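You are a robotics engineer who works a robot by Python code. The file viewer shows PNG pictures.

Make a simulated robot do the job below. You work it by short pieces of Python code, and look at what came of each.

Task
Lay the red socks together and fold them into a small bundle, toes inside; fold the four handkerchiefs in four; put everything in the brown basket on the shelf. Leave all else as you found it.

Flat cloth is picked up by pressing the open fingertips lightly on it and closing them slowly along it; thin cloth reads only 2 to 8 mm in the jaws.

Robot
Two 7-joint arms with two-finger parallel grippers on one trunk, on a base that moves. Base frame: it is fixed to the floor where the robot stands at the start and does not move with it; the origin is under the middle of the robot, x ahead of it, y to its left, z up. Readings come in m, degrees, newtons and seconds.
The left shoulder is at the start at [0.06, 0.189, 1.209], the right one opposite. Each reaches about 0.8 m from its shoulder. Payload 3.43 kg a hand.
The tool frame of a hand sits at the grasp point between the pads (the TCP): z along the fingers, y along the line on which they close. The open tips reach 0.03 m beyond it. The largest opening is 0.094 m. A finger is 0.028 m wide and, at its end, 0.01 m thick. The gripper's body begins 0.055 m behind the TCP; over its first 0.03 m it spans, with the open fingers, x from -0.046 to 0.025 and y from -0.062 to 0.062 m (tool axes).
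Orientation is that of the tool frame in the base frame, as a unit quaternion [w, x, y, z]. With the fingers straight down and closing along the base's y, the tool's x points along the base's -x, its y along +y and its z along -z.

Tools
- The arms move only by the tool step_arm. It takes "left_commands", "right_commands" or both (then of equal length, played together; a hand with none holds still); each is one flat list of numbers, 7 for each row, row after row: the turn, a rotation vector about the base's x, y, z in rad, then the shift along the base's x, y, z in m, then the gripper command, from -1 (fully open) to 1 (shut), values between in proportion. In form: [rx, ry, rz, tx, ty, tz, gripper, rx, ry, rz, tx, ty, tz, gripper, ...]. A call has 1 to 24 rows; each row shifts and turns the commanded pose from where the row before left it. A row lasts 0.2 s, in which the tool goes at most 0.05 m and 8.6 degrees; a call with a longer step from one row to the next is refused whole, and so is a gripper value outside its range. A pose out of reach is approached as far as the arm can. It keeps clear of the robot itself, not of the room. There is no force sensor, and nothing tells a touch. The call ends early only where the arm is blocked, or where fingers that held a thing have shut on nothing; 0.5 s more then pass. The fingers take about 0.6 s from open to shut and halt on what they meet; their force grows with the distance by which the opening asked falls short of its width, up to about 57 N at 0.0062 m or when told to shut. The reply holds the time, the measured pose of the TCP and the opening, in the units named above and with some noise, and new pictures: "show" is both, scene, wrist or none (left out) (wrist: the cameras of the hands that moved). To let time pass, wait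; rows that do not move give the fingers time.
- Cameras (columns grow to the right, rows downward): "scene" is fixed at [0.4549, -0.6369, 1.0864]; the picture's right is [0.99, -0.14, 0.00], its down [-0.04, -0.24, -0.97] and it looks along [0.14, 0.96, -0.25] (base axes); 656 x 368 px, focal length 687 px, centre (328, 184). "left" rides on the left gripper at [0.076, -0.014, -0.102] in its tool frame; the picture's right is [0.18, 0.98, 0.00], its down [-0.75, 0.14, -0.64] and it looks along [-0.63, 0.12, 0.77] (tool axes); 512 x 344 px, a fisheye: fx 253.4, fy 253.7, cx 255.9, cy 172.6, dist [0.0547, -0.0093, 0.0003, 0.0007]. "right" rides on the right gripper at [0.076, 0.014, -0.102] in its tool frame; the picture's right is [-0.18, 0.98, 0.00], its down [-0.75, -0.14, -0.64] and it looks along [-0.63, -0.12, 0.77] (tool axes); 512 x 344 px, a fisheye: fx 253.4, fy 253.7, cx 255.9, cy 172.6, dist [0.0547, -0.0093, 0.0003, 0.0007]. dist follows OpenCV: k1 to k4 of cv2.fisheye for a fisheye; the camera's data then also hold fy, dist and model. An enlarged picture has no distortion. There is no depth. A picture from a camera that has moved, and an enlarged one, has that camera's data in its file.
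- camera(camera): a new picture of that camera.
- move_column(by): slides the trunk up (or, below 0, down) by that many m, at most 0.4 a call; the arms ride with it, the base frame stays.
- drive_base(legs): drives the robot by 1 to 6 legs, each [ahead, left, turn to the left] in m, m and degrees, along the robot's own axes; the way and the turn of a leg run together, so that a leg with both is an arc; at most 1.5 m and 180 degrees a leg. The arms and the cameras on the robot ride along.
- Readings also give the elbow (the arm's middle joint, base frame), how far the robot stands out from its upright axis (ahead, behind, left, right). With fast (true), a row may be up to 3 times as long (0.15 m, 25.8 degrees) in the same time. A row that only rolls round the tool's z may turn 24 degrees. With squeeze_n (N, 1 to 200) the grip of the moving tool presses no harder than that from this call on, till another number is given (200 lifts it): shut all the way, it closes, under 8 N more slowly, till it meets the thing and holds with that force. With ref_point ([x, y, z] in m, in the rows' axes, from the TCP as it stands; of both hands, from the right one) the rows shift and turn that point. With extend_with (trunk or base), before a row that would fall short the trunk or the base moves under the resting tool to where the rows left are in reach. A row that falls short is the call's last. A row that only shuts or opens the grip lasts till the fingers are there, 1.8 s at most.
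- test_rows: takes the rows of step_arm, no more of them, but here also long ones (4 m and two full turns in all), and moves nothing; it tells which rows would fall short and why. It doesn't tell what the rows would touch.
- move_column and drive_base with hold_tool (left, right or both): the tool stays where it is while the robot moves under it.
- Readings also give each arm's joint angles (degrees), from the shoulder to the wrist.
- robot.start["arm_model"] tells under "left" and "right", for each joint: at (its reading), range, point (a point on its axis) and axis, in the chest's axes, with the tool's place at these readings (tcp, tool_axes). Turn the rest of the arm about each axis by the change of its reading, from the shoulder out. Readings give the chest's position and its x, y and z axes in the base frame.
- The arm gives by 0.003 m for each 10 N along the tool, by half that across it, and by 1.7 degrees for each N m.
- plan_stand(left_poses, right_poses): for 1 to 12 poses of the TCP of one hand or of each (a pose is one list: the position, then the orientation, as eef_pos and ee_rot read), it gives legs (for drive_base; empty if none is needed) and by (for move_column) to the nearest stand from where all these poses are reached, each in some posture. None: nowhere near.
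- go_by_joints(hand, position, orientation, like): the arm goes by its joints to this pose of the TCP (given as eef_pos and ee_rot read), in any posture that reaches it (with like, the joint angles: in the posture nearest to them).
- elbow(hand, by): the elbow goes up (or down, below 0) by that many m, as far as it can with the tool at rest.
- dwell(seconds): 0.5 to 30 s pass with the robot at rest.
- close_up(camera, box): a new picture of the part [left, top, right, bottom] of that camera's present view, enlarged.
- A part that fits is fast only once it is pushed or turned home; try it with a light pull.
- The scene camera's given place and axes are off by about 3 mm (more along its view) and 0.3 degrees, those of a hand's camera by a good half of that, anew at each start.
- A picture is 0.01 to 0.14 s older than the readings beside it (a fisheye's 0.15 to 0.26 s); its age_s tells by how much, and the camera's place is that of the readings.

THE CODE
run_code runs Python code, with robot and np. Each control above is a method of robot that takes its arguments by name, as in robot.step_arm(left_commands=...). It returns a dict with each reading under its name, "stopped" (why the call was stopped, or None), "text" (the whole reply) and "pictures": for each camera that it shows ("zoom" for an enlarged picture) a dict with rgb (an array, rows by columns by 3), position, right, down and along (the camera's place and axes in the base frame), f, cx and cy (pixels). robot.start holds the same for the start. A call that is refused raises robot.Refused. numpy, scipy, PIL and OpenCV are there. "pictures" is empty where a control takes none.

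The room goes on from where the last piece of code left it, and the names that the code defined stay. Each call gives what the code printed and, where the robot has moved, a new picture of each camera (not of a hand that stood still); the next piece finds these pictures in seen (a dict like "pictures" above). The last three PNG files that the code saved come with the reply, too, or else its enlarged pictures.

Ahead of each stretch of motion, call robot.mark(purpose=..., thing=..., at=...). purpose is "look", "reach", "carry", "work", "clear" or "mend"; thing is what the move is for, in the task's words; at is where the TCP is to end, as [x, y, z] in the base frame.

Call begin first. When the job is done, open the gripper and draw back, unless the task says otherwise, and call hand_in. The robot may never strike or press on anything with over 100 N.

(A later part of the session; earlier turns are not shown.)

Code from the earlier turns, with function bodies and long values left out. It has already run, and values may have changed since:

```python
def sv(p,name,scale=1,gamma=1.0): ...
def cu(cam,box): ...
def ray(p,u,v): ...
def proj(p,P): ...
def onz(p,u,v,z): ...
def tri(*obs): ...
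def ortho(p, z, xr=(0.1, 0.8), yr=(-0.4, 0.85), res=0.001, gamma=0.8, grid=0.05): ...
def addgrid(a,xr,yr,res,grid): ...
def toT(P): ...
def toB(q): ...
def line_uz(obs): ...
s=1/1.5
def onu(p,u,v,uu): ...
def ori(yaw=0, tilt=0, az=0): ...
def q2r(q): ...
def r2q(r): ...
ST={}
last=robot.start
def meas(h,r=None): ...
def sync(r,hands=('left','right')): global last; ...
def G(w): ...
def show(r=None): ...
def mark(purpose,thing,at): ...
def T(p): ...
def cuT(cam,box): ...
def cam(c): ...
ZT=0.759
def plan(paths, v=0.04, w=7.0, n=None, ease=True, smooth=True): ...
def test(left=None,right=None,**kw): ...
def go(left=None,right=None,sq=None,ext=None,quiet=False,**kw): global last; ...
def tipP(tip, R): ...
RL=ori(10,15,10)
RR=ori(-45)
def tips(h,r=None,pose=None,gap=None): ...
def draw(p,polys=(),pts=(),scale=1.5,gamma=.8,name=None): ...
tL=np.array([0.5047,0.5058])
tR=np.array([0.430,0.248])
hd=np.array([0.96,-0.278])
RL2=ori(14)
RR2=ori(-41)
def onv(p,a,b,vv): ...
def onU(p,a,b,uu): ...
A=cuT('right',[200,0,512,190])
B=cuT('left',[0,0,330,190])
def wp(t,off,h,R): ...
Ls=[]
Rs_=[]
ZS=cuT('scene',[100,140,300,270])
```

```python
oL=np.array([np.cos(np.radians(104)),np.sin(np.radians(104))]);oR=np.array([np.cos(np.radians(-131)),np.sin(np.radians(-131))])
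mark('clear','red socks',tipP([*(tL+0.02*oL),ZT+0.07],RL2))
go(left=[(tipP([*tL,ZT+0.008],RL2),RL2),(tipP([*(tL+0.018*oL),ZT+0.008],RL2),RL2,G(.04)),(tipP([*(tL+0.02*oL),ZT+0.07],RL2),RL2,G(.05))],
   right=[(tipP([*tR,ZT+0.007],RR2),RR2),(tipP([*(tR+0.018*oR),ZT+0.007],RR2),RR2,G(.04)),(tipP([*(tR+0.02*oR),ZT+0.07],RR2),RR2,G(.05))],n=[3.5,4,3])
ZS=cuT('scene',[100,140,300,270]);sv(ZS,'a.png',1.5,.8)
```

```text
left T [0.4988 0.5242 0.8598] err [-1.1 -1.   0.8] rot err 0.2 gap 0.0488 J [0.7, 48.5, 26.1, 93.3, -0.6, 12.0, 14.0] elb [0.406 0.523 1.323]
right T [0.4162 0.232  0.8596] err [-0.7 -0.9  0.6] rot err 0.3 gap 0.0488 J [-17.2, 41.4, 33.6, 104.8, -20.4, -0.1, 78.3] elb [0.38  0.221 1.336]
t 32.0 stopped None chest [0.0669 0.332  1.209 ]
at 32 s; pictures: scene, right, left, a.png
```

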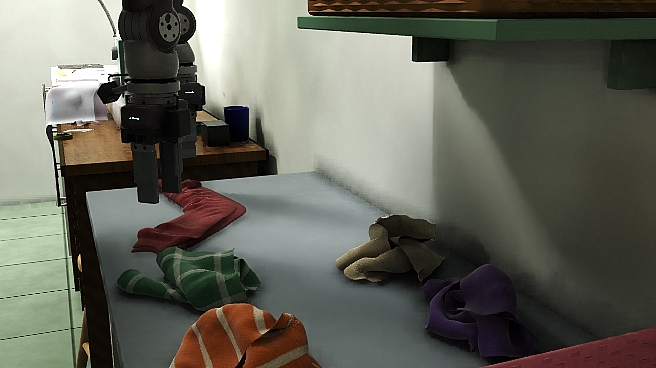

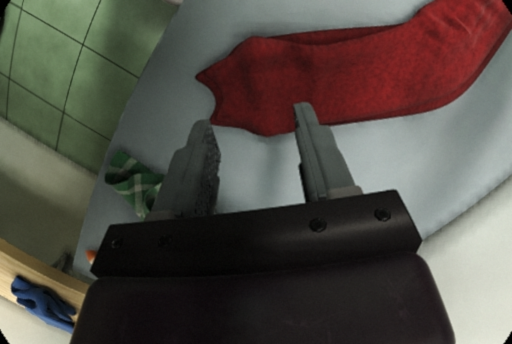

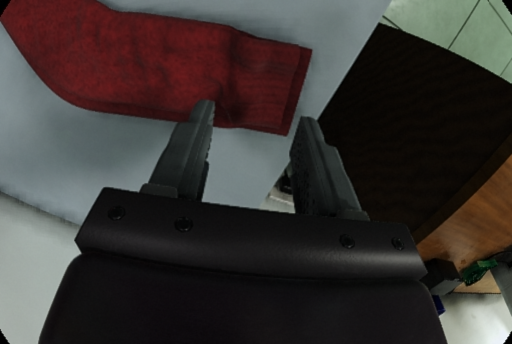

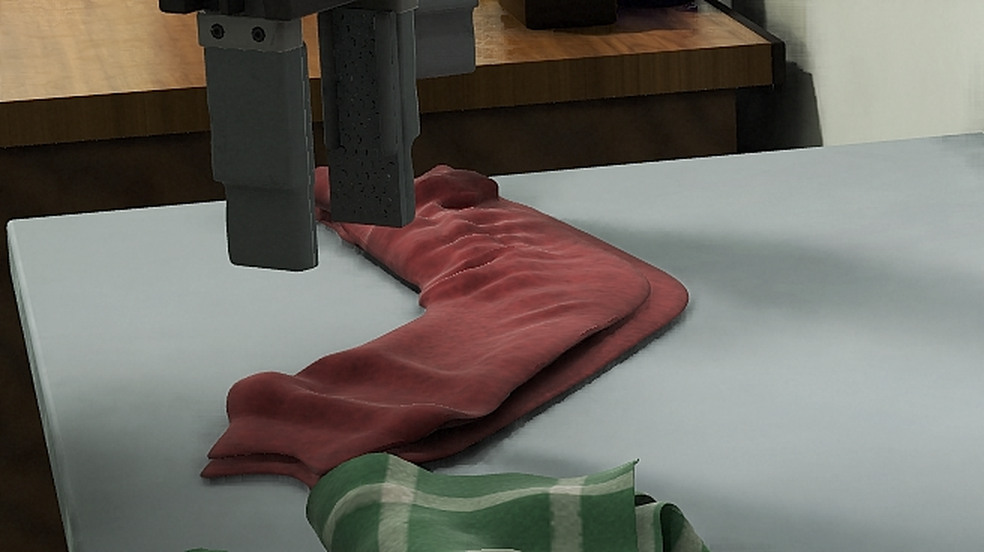

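```python
ZL=cuT('left',[0,0,330,190]);ZR=cuT('right',[180,0,512,190])
xr=(0.3,0.66);yr=(0.12,0.64)
sv(ortho(ZL,.765,xr,yr,0.0005,gamma=.6),'a.png');sv(ortho(ZR,.765,xr,yr,0.0005,gamma=.6),'b.png')
```

```text
at 32 s; pictures: a.png, b.png
```

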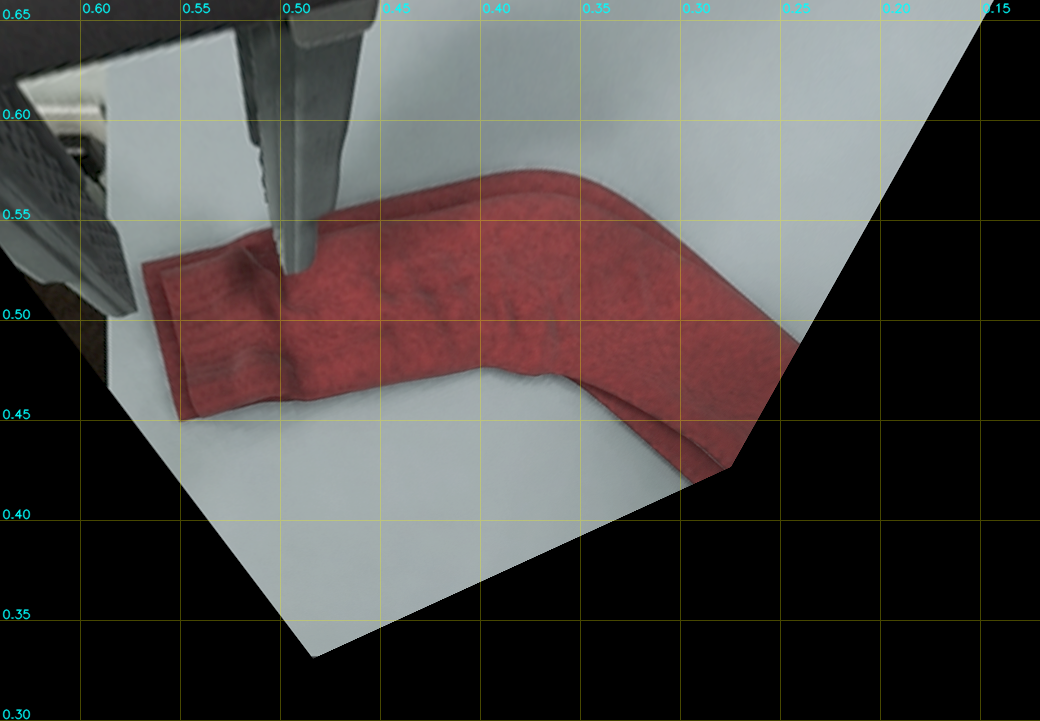

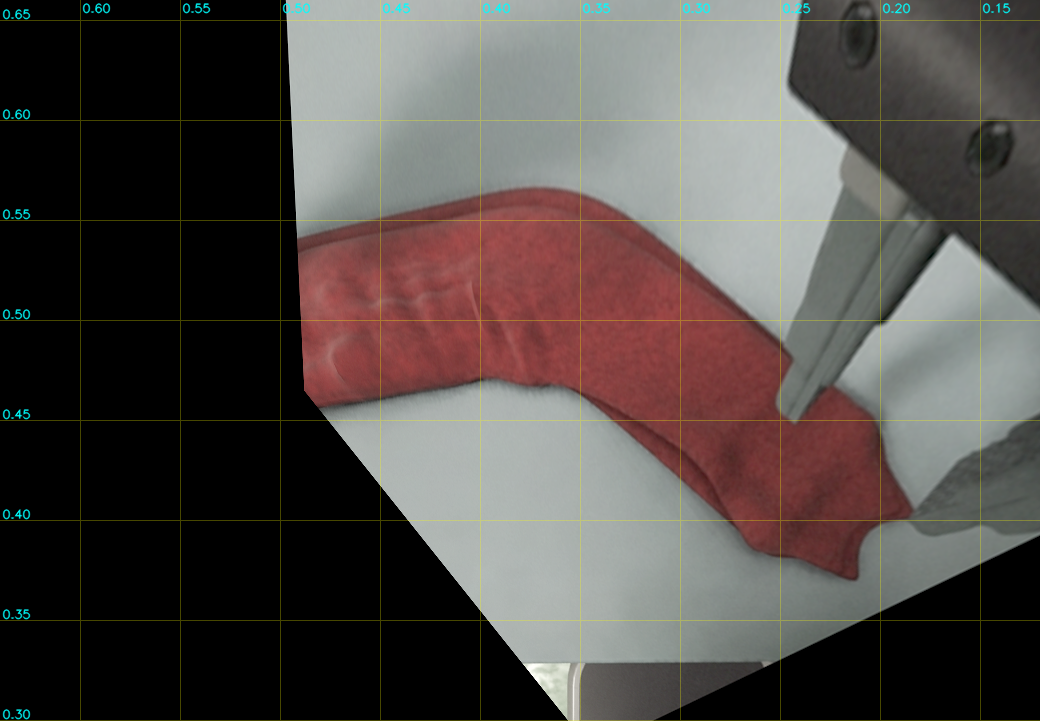

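```python
def dirv(az):return np.array([np.cos(np.radians(az)),np.sin(np.radians(az))])
def TP(xy,h,R):return tipP([xy[0],xy[1],ZT+h],R)
d=dirv(50.3);RR=ori(-39.7);Tt=np.array([0.387,0.198]);c=Tt+0.029*d
RLw=ori(13,15,-77)
mark('reach','toes of the red socks',TP(c,0.004,RR))
go(right=[(TP(c,0.025,RR),RR,G(.032)),(TP(c,0.0045,RR),)],left=[(TP([0.49,0.565],0.07,RLw),RLw,G(.035)),(TP([0.485,0.585],0.07,RLw),)],n=[3,3])
go(right=[(TP(c+0.0135*d,0.0045,RR),None,G(.003)),(TP(c+0.014*d,0.005,RR),None,1)],n=[6,2],ease=False)
ZS=cuT('scene',[100,160,280,270]);sv(ZS,'a.png',1.5,.8)
```

```text
left T [0.4819 0.5924 0.8592] err [-1.3 -0.2  1.2] rot err 0.2 gap 0.0348 J [19.8, 41.6, 41.4, 83.5, 45.4, 21.0, -50.3] elb [0.377 0.61  1.313]
right T [0.4047 0.22   0.7942] err [-0.8 -0.3  0.7] rot err 0.4 gap 0.032 J [-15.5, 40.2, 59.3, 80.2, -8.7, 0.1, 63.5] elb [0.368 0.21  1.27 ]
t 33.6 stopped None chest [0.0662 0.3324 1.2092]
left T [0.4821 0.5923 0.8593] err [-1.2 -0.2  1.3] rot err 0.1 gap 0.0348 J [19.8, 41.6, 41.3, 83.5, 45.4, 21.0, -50.3] elb [0.377 0.61  1.314]
right T [0.4138 0.2304 0.7949] err [-0.7 -0.7  0.9] rot err 0.3 gap 0.0027 J [-17.1, 43.1, 54.4, 81.4, -6.8, 1.2, 63.2] elb [0.374 0.219 1.271]
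t 35.9 stopped None chest [0.0663 0.3324 1.2092]
at 36 s; pictures: scene, right, left, a.png
```

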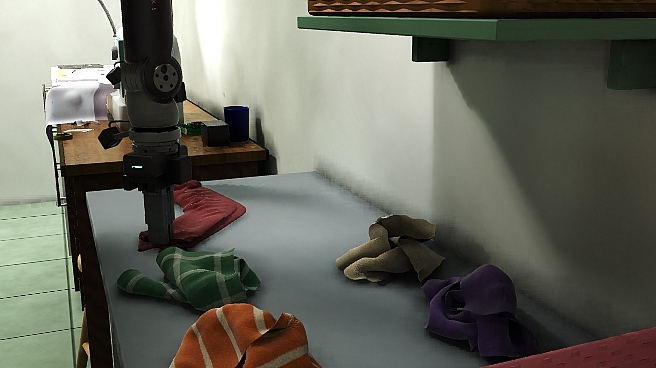

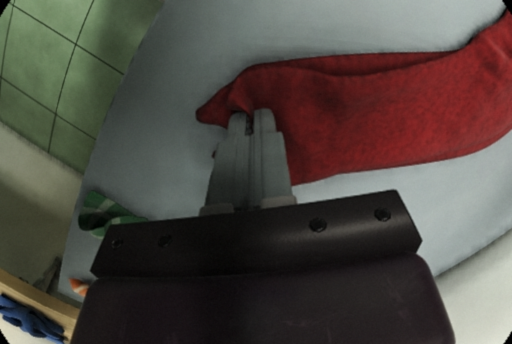

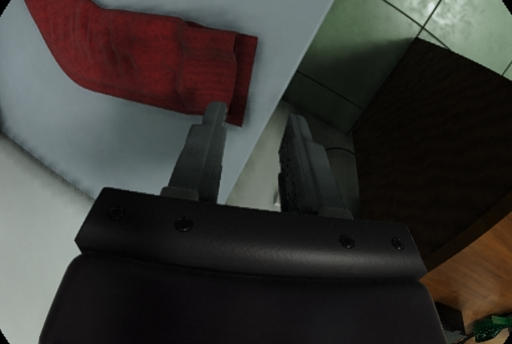

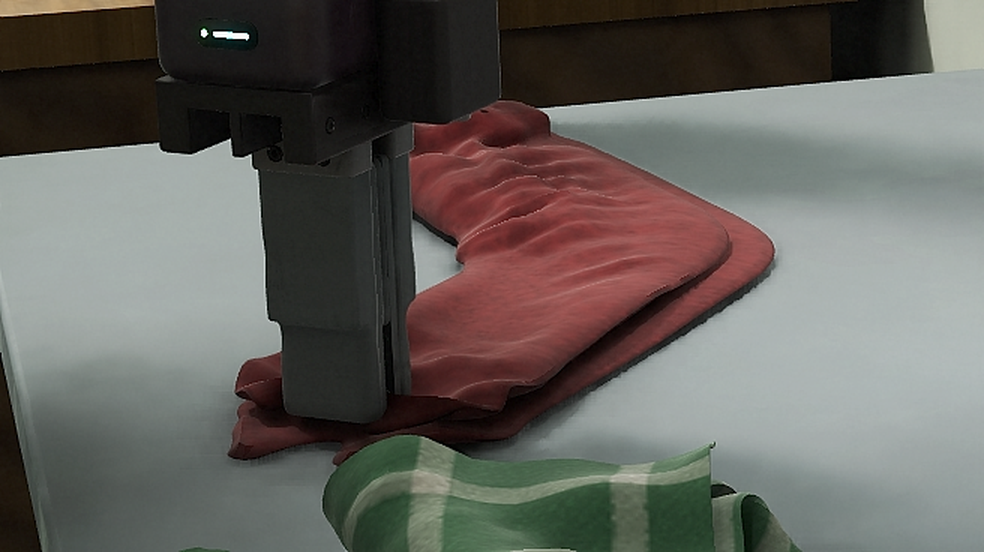

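```python
A=cuT('scene',[125,205,215,262]);sv(A,'a.png',1.5,.55)
B=cuT('right',[180,50,320,190]);sv(B,'b.png',1.5,.5)
```

```text
at 36 s; pictures: a.png, b.png
```

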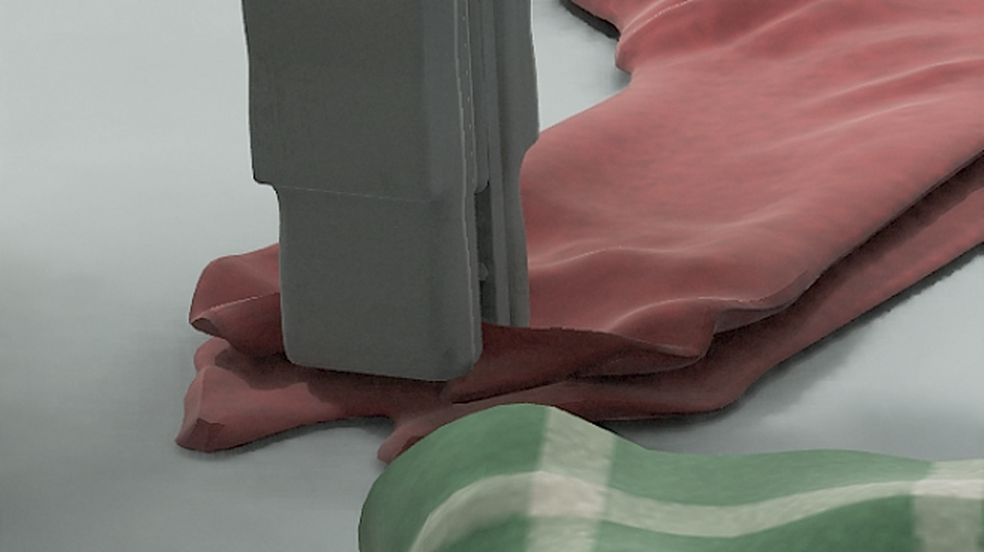

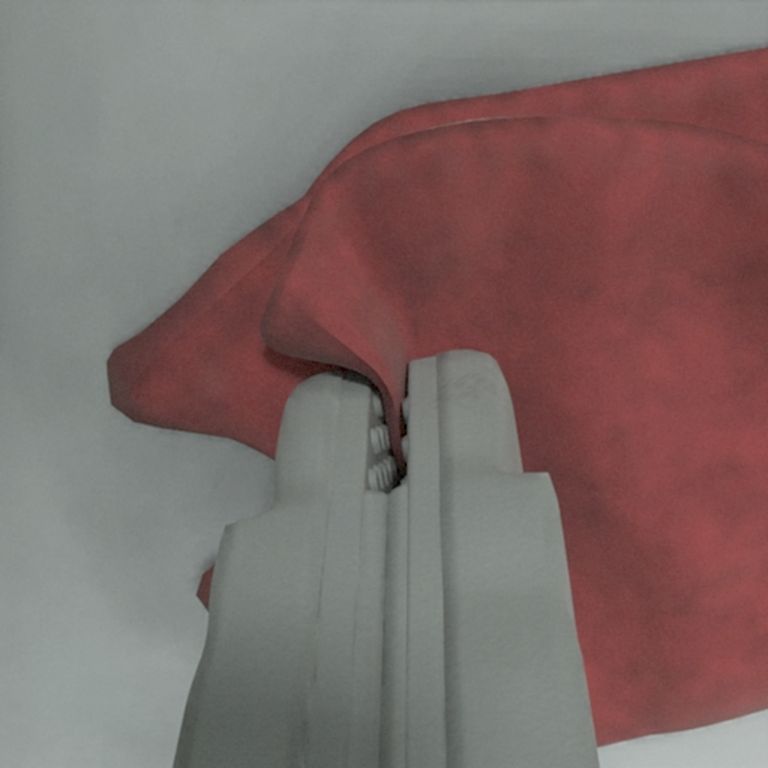

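```python
RRt=ori(-39.7,4,50.3)
mark('mend','toes of the red socks',TP(Tt+0.02*d,0.001,RRt))
go(right=[(TP(Tt+0.020*d,0.008,RRt),RRt,G(.056)),(TP(Tt+0.020*d,0.001,RRt),)],n=[4,2])
A=cuT('scene',[115,205,215,268]);sv(A,'a.png',1.5,.55)
```

```text
left T [0.4817 0.5922 0.859 ] err [-1.6 -0.3  1. ] rot err 0.1 gap 0.0348 J [19.8, 41.4, 43.1, 81.8, 45.2, 21.1, -50.0] elb [0.376 0.61  1.313]
right T [0.398  0.2109 0.7917] err [-0.5 -0.9  1.8] rot err 0.4 gap 0.056 J [-12.4, 46.5, 50.2, 90.4, -13.1, -10.4, 64.6] elb [0.386 0.2   1.27 ]
t 37.3 stopped None chest [0.0663 0.3324 1.2129]
at 37 s; pictures: scene, right, a.png
```

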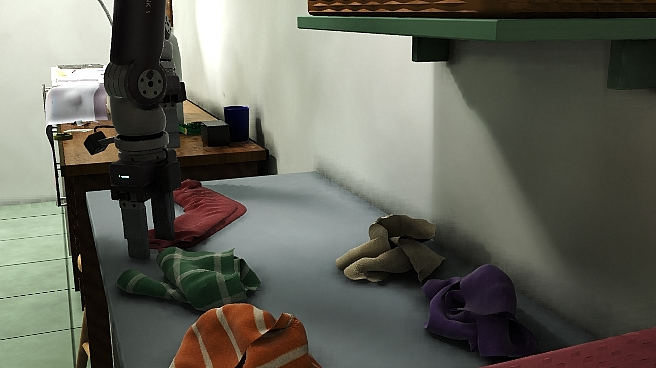

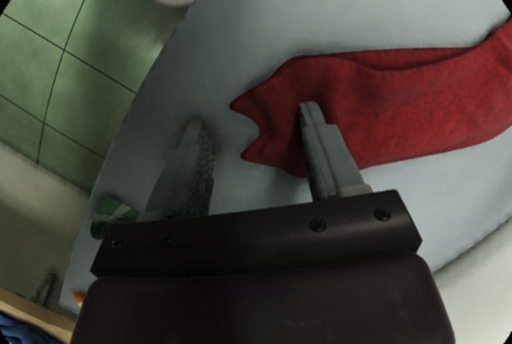

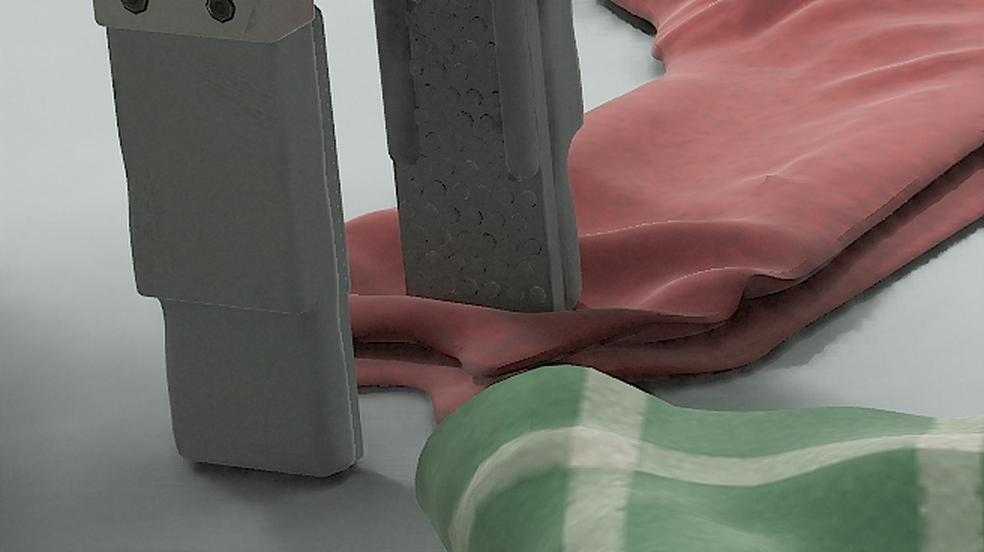

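```python
go(right=[(TP(Tt+0.0215*d,-0.001,RRt),None,G(.052)),(TP(Tt+0.042*d,-0.0025,RRt),None,G(.008)),(TP(Tt+0.044*d,-0.001,RRt),None,1),(TP(Tt+0.044*d,0.001,RRt),None,1)],n=[1,7,1,2],ease=False,smooth=False)
A=cuT('scene',[125,205,215,262]);sv(A,'a.png',1.5,.55)
B=cuT('right',[180,50,320,190]);sv(B,'b.png',1.5,.5)
```

```text
left T [0.4819 0.5925 0.8588] err [-1.3 -0.1  0.8] rot err 0.1 gap 0.0348 J [19.8, 41.5, 43.0, 81.8, 45.1, 21.1, -49.9] elb [0.376 0.61  1.313]
right T [0.4131 0.2301 0.7928] err [-0.7 -0.2  2.9] rot err 0.3 gap 0.0037 J [-15.4, 48.4, 46.6, 89.5, -15.5, -8.5, 70.3] elb [0.388 0.215 1.27 ]
t 39.6 stopped None chest [0.0662 0.3326 1.2128]
at 40 s; pictures: scene, right, a.png, b.png
```

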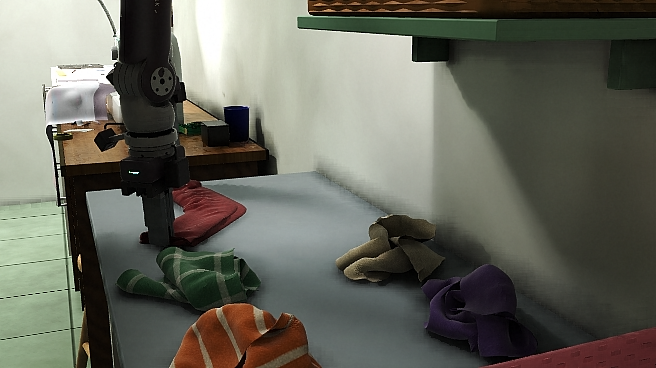

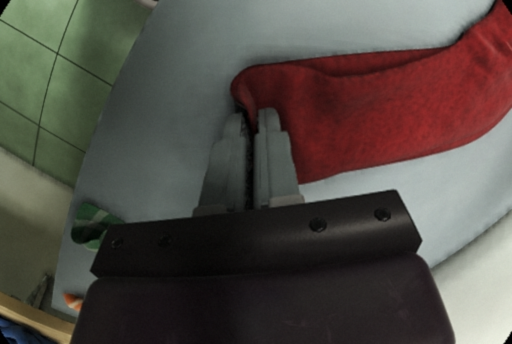

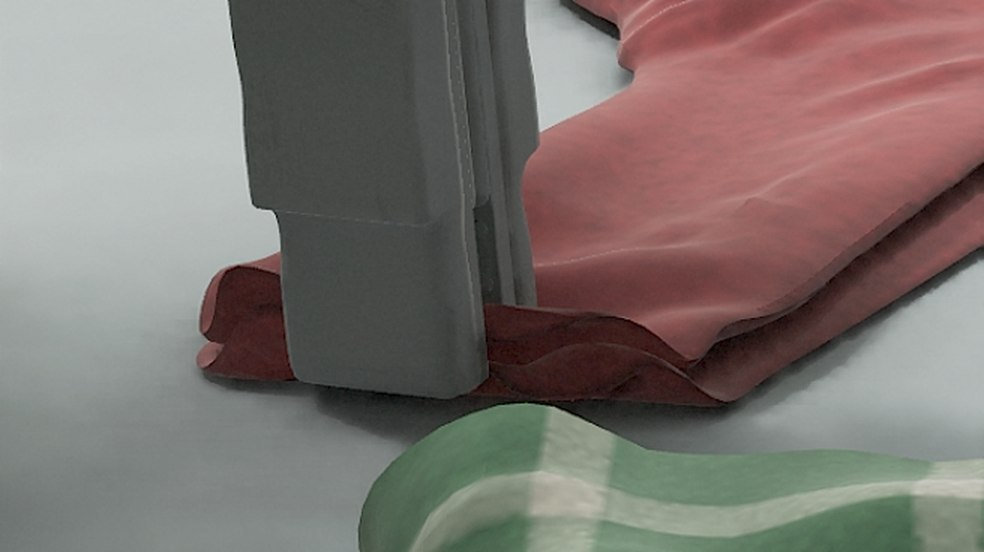

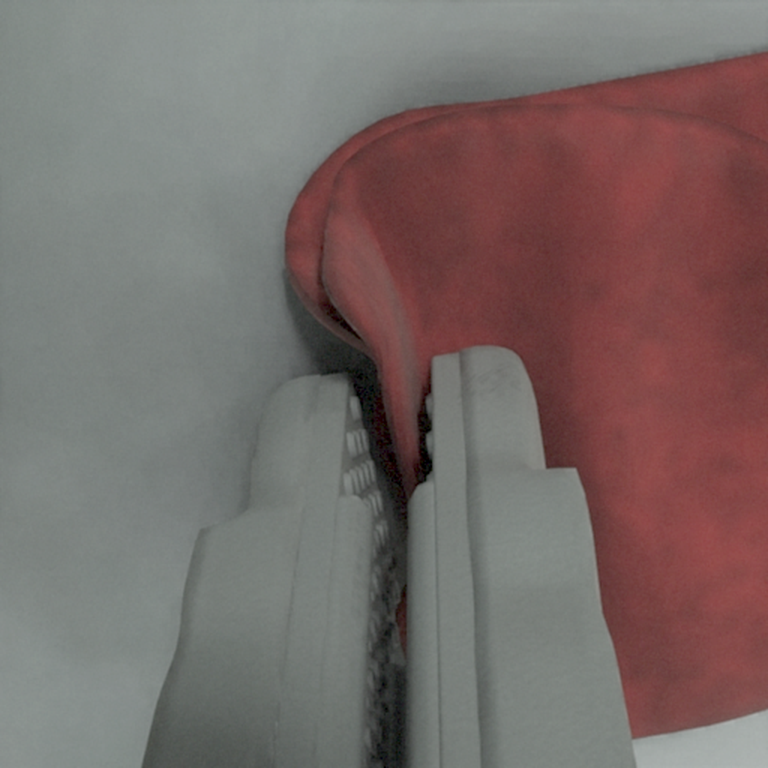

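```python
F1=Tt+0.128*d;e=dirv(68)
def Rf(yaw,tl):return ori(yaw,tl,yaw+90)
path=[(Tt+0.056*d,0.035,Rf(-39,-2)),(Tt+0.09*d,0.066,Rf(-35,-10)),(F1+0.003*e,0.074,Rf(-30,-19)),(F1+0.04*e,0.058,Rf(-25,-28)),(F1+0.072*e,0.024,Rf(-22,-35))]
mark('work','fold the toes in',TP(*path[-1]))
go(right=[(TP(*x),x[2]) for x in path],v=0.02)
A=cuT('scene',[130,150,290,260]);sv(A,'a.png',1.5,.6)
B=cuT('left',[0,0,260,170]);sv(B,'b.png',1.5,.5)
```

```text
left T [0.4821 0.5927 0.8588] err [-1.2  0.1  0.8] rot err 0.2 gap 0.0348 J [19.8, 41.4, 41.8, 83.2, 45.5, 21.0, -50.3] elb [0.376 0.61  1.313]
right T [0.4859 0.3372 0.8493] err [-16.3 -42.   41.7] rot err 10.1 gap 0.003 J [-34.6, 70.1, 13.6, 64.4, -15.1, 55.4, 71.7] elb [0.38  0.318 1.247]
t 42.3 stopped None chest [0.0669 0.3332 1.2096]
at 42 s; pictures: scene, right, a.png, b.png
```

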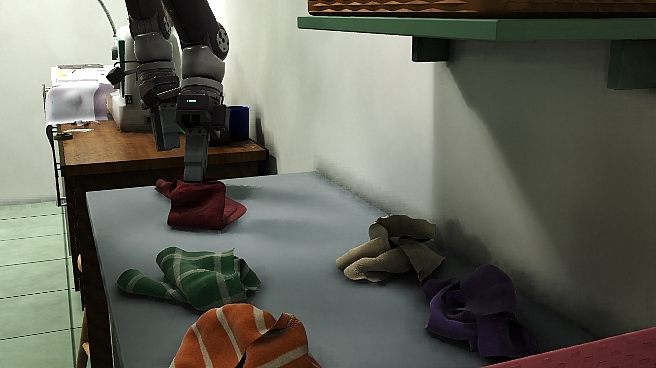

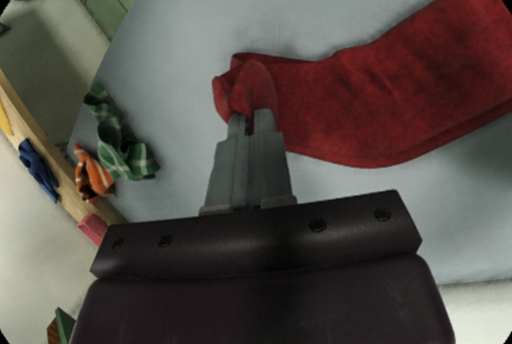

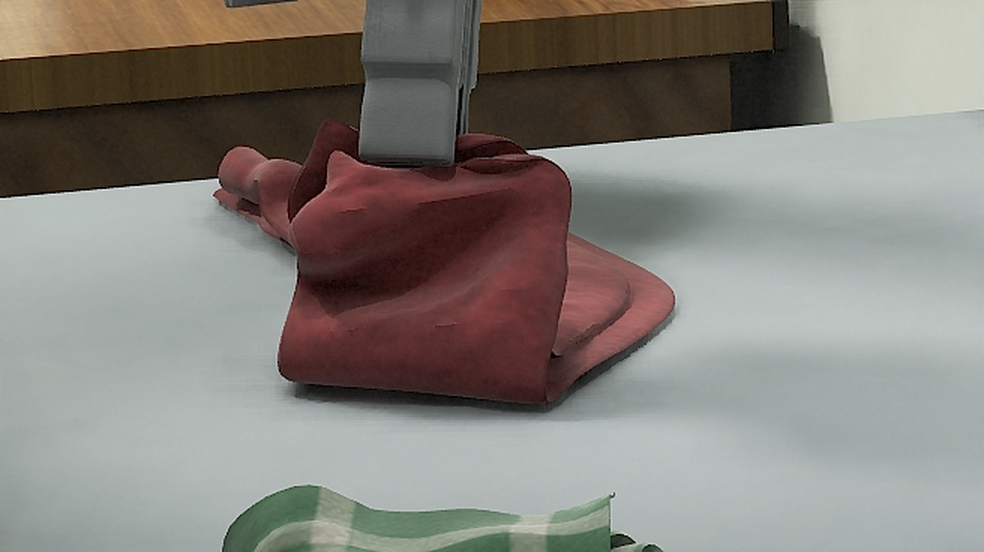

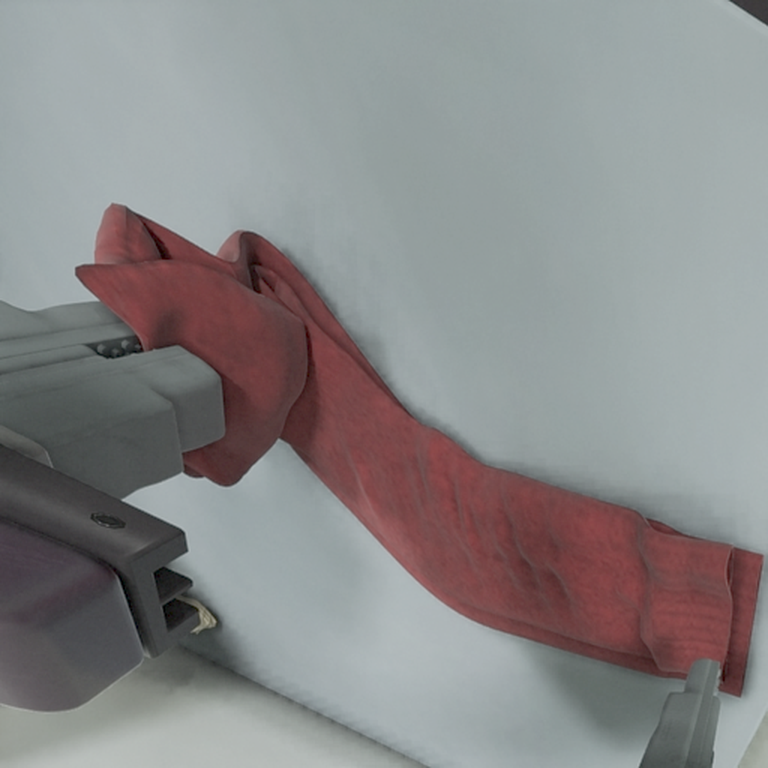

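```python
print(last['text'][:500])
sync(last,('right',))
print(ST['right'][0]+ST['right'][1].apply([0,0,.03]),F1)
Rq=Rf(-22,-22)
test(right=[(TP(F1+0.045*e,0.05,Rq),Rq),(TP(F1+0.072*e,0.022,Rq),Rq)],v=0.02)
```

```text
time_s: 42.3
left_eef_pos: [0.3352, 0.6865, 0.8588]
left_ee_rot: [0.03, -0.225, 0.966, -0.126]
left_finger_gap: 0.0348
left_joint angles: [19.8, 41.4, 41.8, 83.2, 45.5, 21.0, -50.3]
left_elbow: [0.2281, 0.6789, 1.3131]
right_eef_pos: [0.3968, 0.4385, 0.8493]
right_ee_rot: [-0.024, 0.11, 0.969, -0.221]
right_finger_gap: 0.003
right_joint angles: [-34.6, 70.1, 13.6, 64.4, -15.1, 55.4, 71.7]
right_elbow: [0.2979, 0.396, 1.2469]
right hand out of reach, approached as far as the arm can: row 10 (row 
[0.4802 0.3254 0.8223] [0.4688 0.2965]
N 4 every row is in reach
at 45 s; pictures: scene
```

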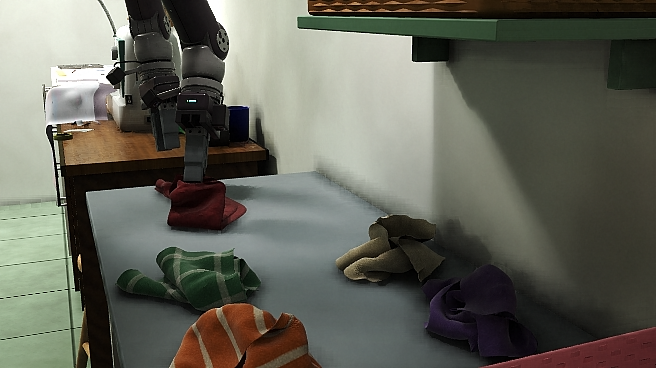

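```python
print(last['text'][430:1200])
def extra(r):
    return ' | '.join(l for l in r['text'].split('\n') if not any(l.startswith(k) for k in('time_s','left_','right_','trunk tr','robot x','stands','chest')))
def go(left=None,right=None,sq=None,ext=None,quiet=False,check=True,**kw):
    global last
    paths={h:x for h,x in(('left',left),('right',right)) if x}
    if check:
        import io,contextlib
        with contextlib.redirect_stdout(io.StringIO()): t=test(left,right,**kw)
        if 'every row is in reach' not in t['text']:
            raise RuntimeError('not moved: '+t['text'])
    out=plan(paths,**kw);N=len(next(iter(out.values()))[0]);nc=int(np.ceil(N/24));cuts=np.linspace(0,N,nc+1).round().astype(int)
    for i,j in zip(cuts[:-1],cuts[1:]):
        a={h+'_commands':[float(x) for x in o[0][i:j].ravel()] for h,o in out.items()}
        if sq: a['squeeze_n']=sq
        if ext: a['extend_with']=ext
        r=robot.step_arm(**a);last=r
        for h,o in out.items(): ST[h]=[o[1][j-1].copy(),o[2][j-1],float(o[3][j-1])]
        ex=extra(r)
        if ex: print('NOTE',ex)
        if r['stopped'] or 'out of reach' in ex:
            show();sync(r,tuple(out));raise RuntimeError('stopped: %s'%r['stopped'])
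    if not quiet: show()
    return r
go(right=[(TP(F1+0.05*e,0.048,Rq),Rq),(TP(F1+0.074*e,0.022,Rq),Rq)],v=0.016)
A=cuT('scene',[130,150,290,260]);sv(A,'a.png',1.5,.6)
B=cuT('left',[0,0,260,170]);sv(B,'b.png',1.5,.5)
```

```text
ight hand out of reach, approached as far as the arm can: row 10 (row 10: joint 6 at its end (1 is at the shoulder); short by 0.014 m and 3.0 degrees)
right joints allow a turn about the tool's z of: [100.0, -240.0]
trunk travel left (down, up): [-0.782, 0.208]
robot x, y, heading: [-0.0116, 0.3371, 13.0]
stands out: [0.52, 0.24, 0.37, 0.28]
chest position: [-0.0104, 0.3397, 1.2096]
chest axes: [[0.9746, 0.2239, -0.0022], [-0.2239, 0.9746, -0.0014], [0.0018, 0.0019, 1.0]]
NOTE right joints allow a turn about the tool's z of: [100.0, -240.0]
left T [0.4818 0.5923 0.8591] err [-1.5 -0.2  1.1] rot err 0.1 gap 0.0348 J [19.8, 40.8, 41.5, 83.9, 45.1, 21.1, -49.9] elb [0.375 0.61  1.313]
right T [0.4995 0.3749 0.8086] err [-1.2 -0.6 -0.2] rot err 0.3 gap 0.003 J [-37.1, 87.0, -4.5, 62.5, -13.6, 55.1, 68.7] elb [0.38  0.336 1.201]
t 46.2 stopped None chest [0.0669 0.3331 1.2059]
at 46 s; pictures: scene, right, a.png, b.png
```

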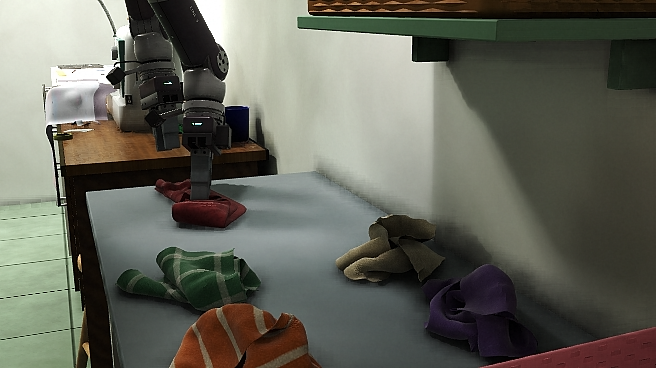

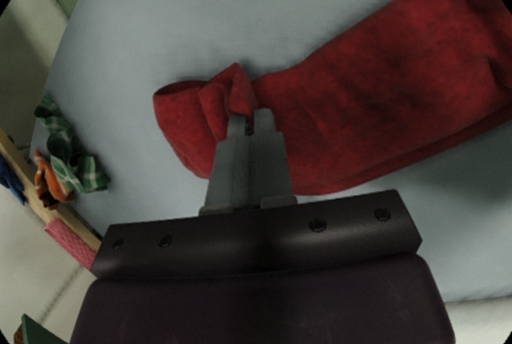

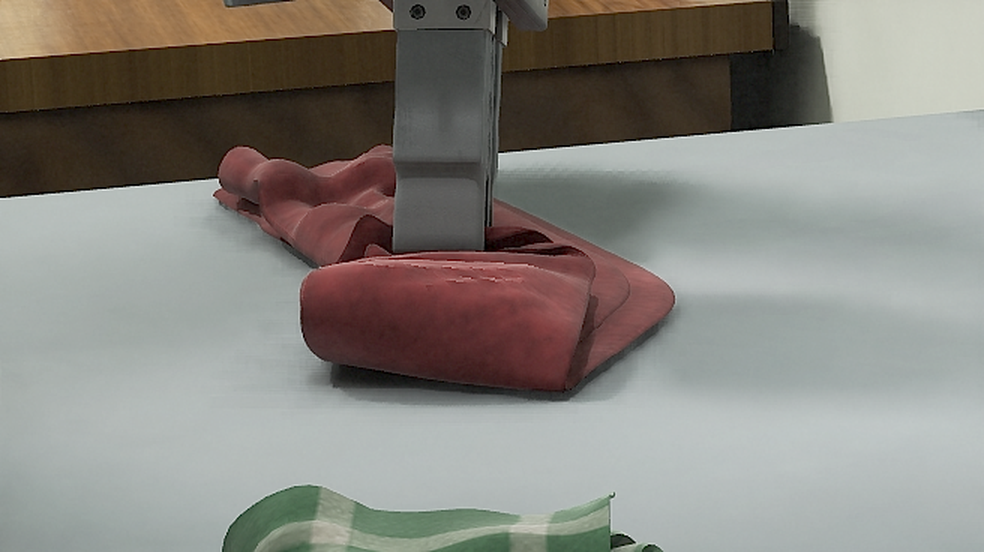

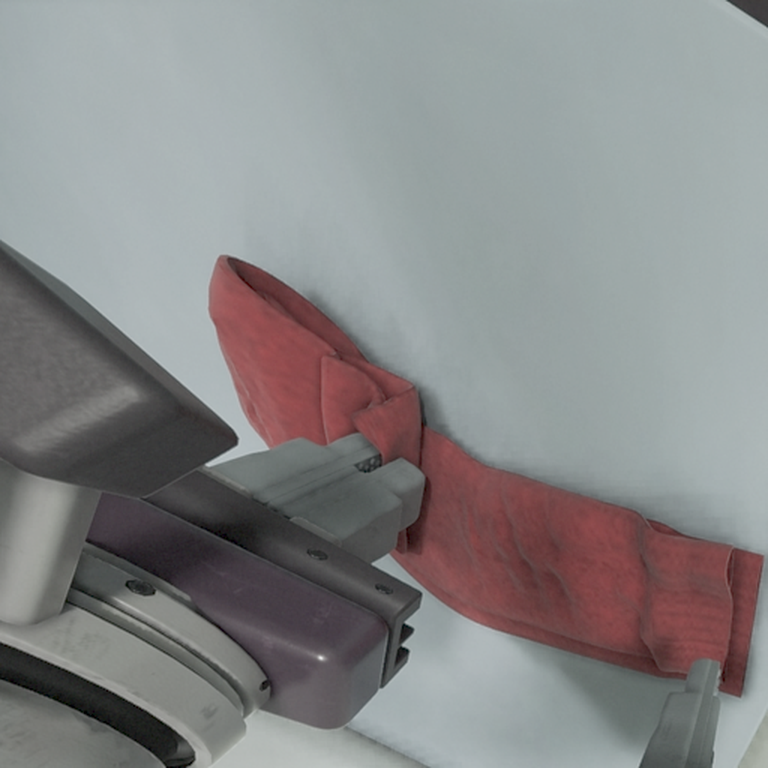

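```python
Rv=Rf(-18,-8);P0=F1+0.074*e+np.array([0.009,-0.002])
mark('clear','red socks',TP([0.50,0.25],0.11,ori(-10)))
go(right=[(TP(P0,0.018,Rq),Rq),(TP(P0+0.012*e,0.019,Rv),Rv,G(.03)),(TP(P0+0.045*e,0.022,Rv),Rv,G(.03)),(TP(P0+0.04*e,0.07,ori(-15)),ori(-15)),(TP([0.50,0.25],0.11,ori(-10)),ori(-10),G(.06))],n=[1.5,3,2,2,4])
A=cuT('scene',[130,150,290,260]);sv(A,'a.png',1.5,.6)
ZL=cuT('left',[0,0,260,170]);ZR=cuT('right',[220,0,512,190])
xr=(0.38,0.66);yr=(0.22,0.64)
sv(np.vstack([ortho(ZL,.768,xr,yr,0.0005,gamma=.6),ortho(ZR,.768,xr,yr,0.0005,gamma=.6)]),'b.png')
```

```text
Traceback (most recent call last):
  File "code31", line 4, in <module>
    go(right=[(TP(P0,0.018,Rq),Rq),(TP(P0+0.012*e,0.019,Rv),Rv,G(.03)),(TP(P0+0.045*e,0.022,Rv),Rv,G(.03)),(TP(P0+0.04*e,0.07,ori(-15)),ori(-15)),(TP([0.50,0.25],0.11,ori(-10)),ori(-10),G(.06))],n=[1.5,3,2,2,4])
    ~~^^^^^^^^^^^^^^^^^^^^^^^^^^^^^^^^^^^^^^^^^^^^^^^^^^^^^^^^^^^^^^^^^^^^^^^^^^^^^^^^^^^^^^^^^^^^^^^^^^^^^^^^^^^^^^^^^^^^^^^^^^^^^^^^^^^^^^^^^^^^^^^^^^^^^^^^^^^^^^^^^^^^^^^^^^^^^^^^^^^^^^^^^^^^^^^^^^^^^^^^^^^^^
  File "code30", line 12, in go
    raise RuntimeError('not moved: '+t['text'])
RuntimeError: not moved: right hand would fall short: row 1, 2 (row 1: joint 6 at its end (1 is at the shoulder); short by 0.004 m and 0.0 degrees; another posture of the arm reaches the last pose; with extend_with the robot looks for a place from which the rows are in reach)
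at 46 s; pictures: scene
```

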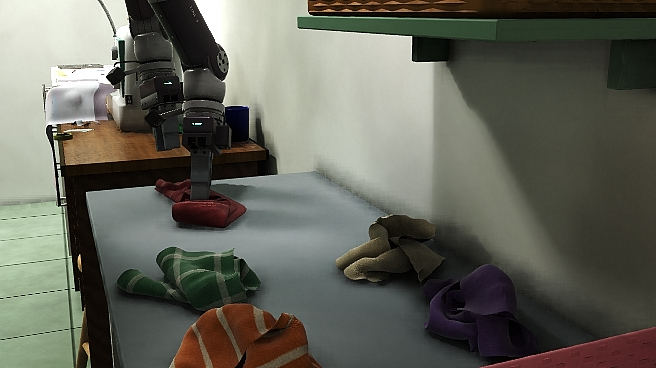

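```python
Rq2=Rf(-21,-14);Rv=Rf(-18,-4)
go(right=[(TP(P0,0.018,Rq2),Rq2),(TP(P0+0.012*e,0.019,Rv),Rv,G(.03)),(TP(P0+0.045*e,0.022,Rv),Rv,G(.03)),(TP(P0+0.04*e,0.07,ori(-15)),ori(-15)),(TP([0.50,0.25],0.11,ori(-10)),ori(-10),G(.06))],n=[1.5,3,2,2,4])
A=cuT('scene',[130,150,290,260]);sv(A,'a.png',1.5,.6)
ZL=cuT('left',[0,0,260,170]);ZR=cuT('right',[220,0,512,190])
xr=(0.38,0.66);yr=(0.22,0.64)
sv(np.vstack([ortho(ZL,.768,xr,yr,0.0005,gamma=.6),ortho(ZR,.768,xr,yr,0.0005,gamma=.6)]),'b.png')
```

```text
NOTE right joints allow a turn about the tool's z of: [140.0, -200.0]
left T [0.4819 0.5923 0.859 ] err [-1.4 -0.3  1. ] rot err 0.2 gap 0.0348 J [19.8, 40.9, 41.5, 83.8, 45.1, 21.1, -49.9] elb [0.375 0.61  1.313]
right T [0.4998 0.2499 0.899 ] err [-0.2 -0.1  0. ] rot err 0.3 gap 0.0602 J [-16.2, 51.2, 8.8, 103.5, -0.9, 16.3, 27.2] elb [0.392 0.22  1.355]
t 50.9 stopped None chest [0.0669 0.3325 1.2059]
at 51 s; pictures: scene, right, a.png, b.png
```

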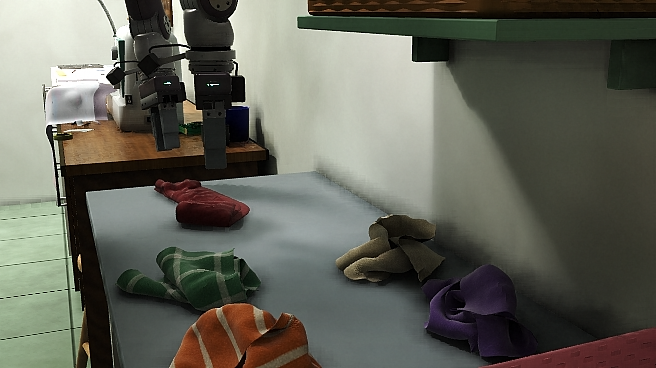

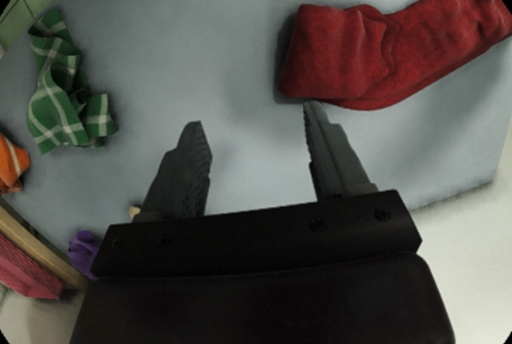

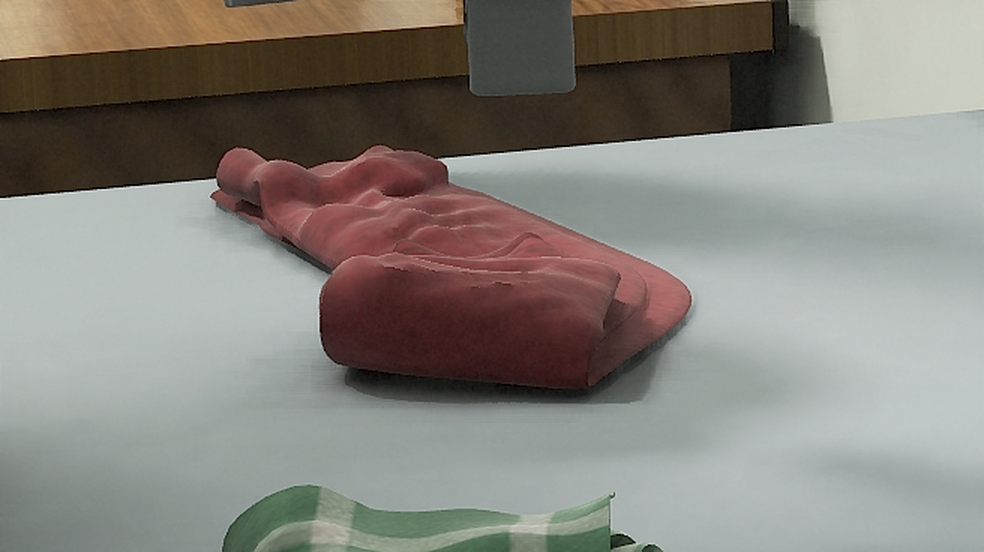

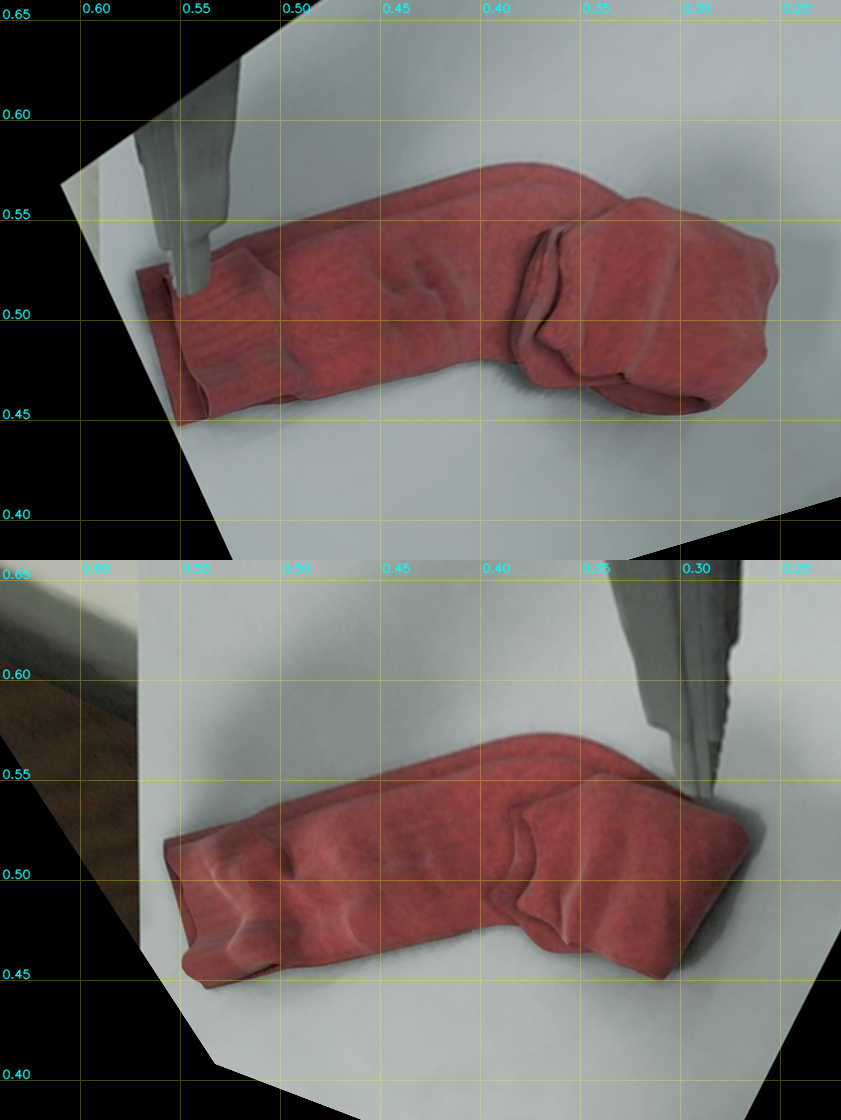

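```python
def extra(r):
    return ' | '.join(l for l in r['text'].split('\n') if not any(l.startswith(k) for k in('time_s','left_','right_','trunk tr','robot x','stands','chest')) and 'joints allow' not in l)
K=np.array([0.488,0.559]);dk=dirv(-76);RLt=ori(14,4,-76)
mark('reach','cuffs of the red socks',TP(K+0.02*dk,0.002,RLt))
go(left=[(TP(K+0.02*dk,0.028,RLt),RLt,G(.052)),(TP(K+0.02*dk,0.002,RLt),)],n=[3,3])
B=cuT('left',[150,30,350,200]);sv(B,'b.png',1.5,.5)
A=cuT('scene',[130,160,230,215]);sv(A,'a.png',1.5,.6)
```

```text
left T [0.4916 0.5408 0.7933] err [-0.8 -0.9  2.4] rot err 0.2 gap 0.052 J [5.6, 58.2, 29.0, 85.7, 32.4, 7.6, -23.6] elb [0.419 0.548 1.263]
right T [0.4992 0.2494 0.8994] err [-0.8 -0.6  0.4] rot err 0.4 gap 0.0602 J [-16.3, 51.2, 8.9, 103.6, -1.4, 16.3, 27.7] elb [0.391 0.22  1.355]
t 52.3 stopped None chest [0.0669 0.3321 1.206 ]
at 52 s; pictures: scene, left, b.png, a.png
```

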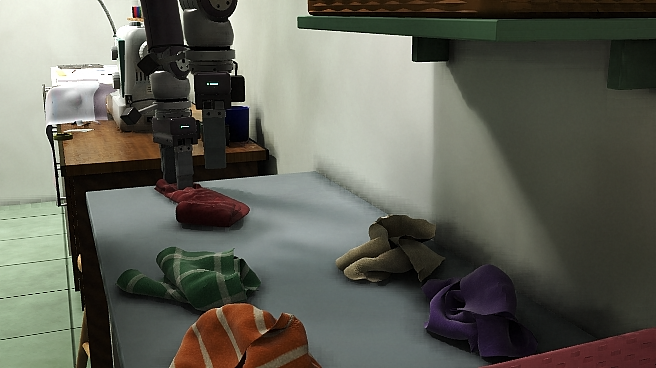

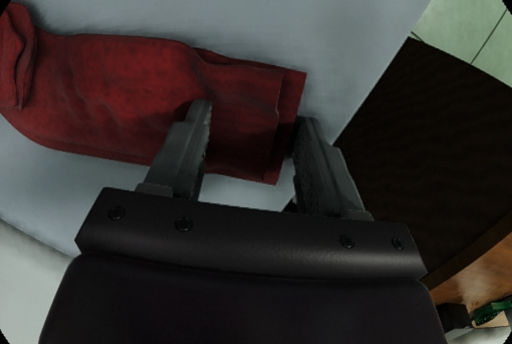

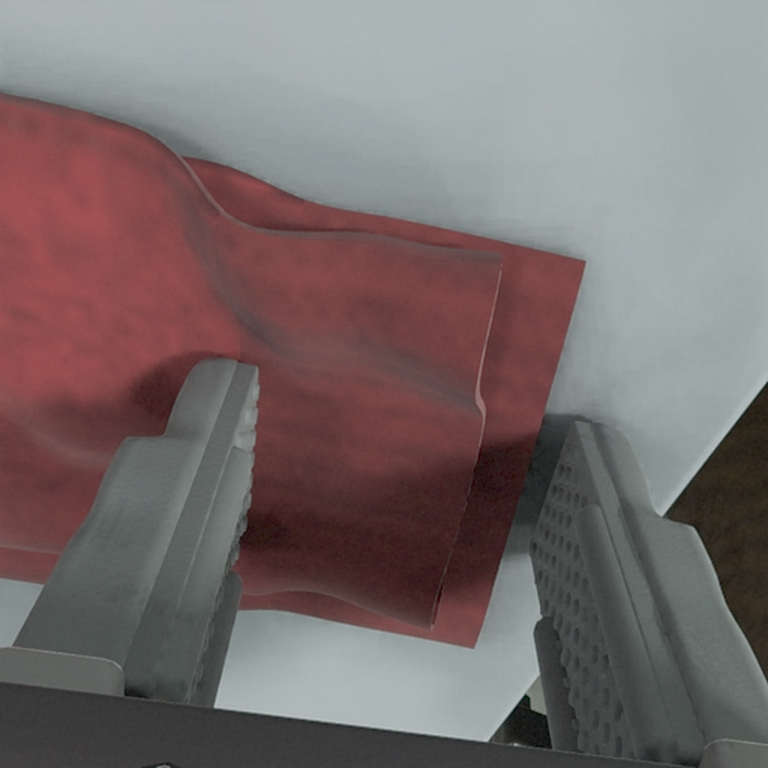

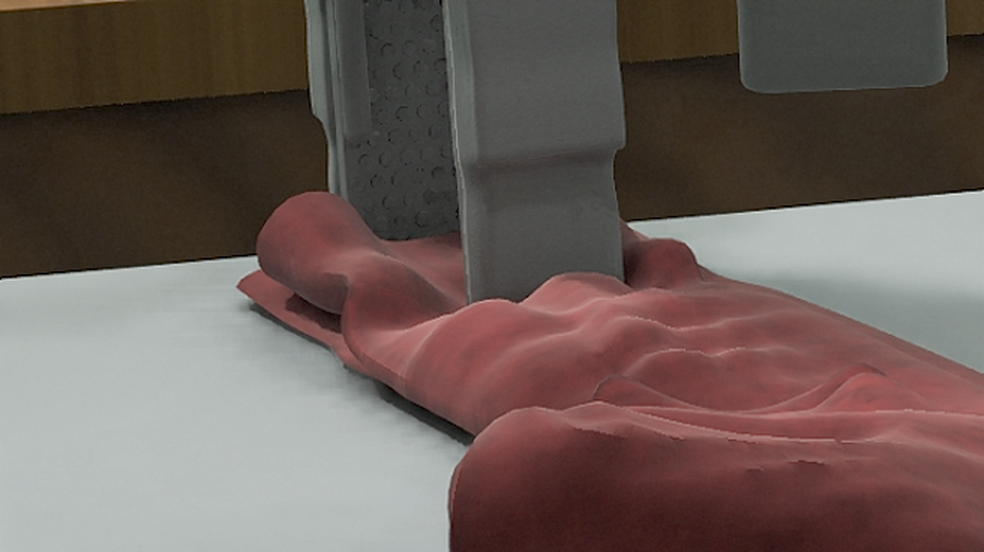

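```python
go(left=[(TP(K+0.0215*dk,0.0,RLt),None,G(.048)),(TP(K+0.041*dk,-0.0012,RLt),None,G(.008)),(TP(K+0.043*dk,0.0,RLt),None,1),(TP(K+0.043*dk,0.002,RLt),None,1)],n=[1,7,1,2],ease=False,smooth=False)
B=cuT('left',[170,30,340,200]);sv(B,'b.png',1.5,.5)
A=cuT('scene',[130,160,230,215]);sv(A,'a.png',1.5,.6)
```

```text
left T [0.4984 0.5189 0.7945] err [ 0.5 -0.4  3.6] rot err 0.4 gap 0.0063 J [2.0, 60.9, 23.8, 88.0, 30.0, 7.5, -17.3] elb [0.425 0.529 1.264]
right T [0.499  0.2494 0.8994] err [-1.  -0.6  0.4] rot err 0.4 gap 0.0602 J [-16.3, 51.2, 8.8, 103.5, -1.3, 16.4, 27.7] elb [0.392 0.22  1.355]
t 55.4 stopped None chest [0.0664 0.3319 1.206 ]
at 56 s; pictures: scene, left, b.png, a.png
```

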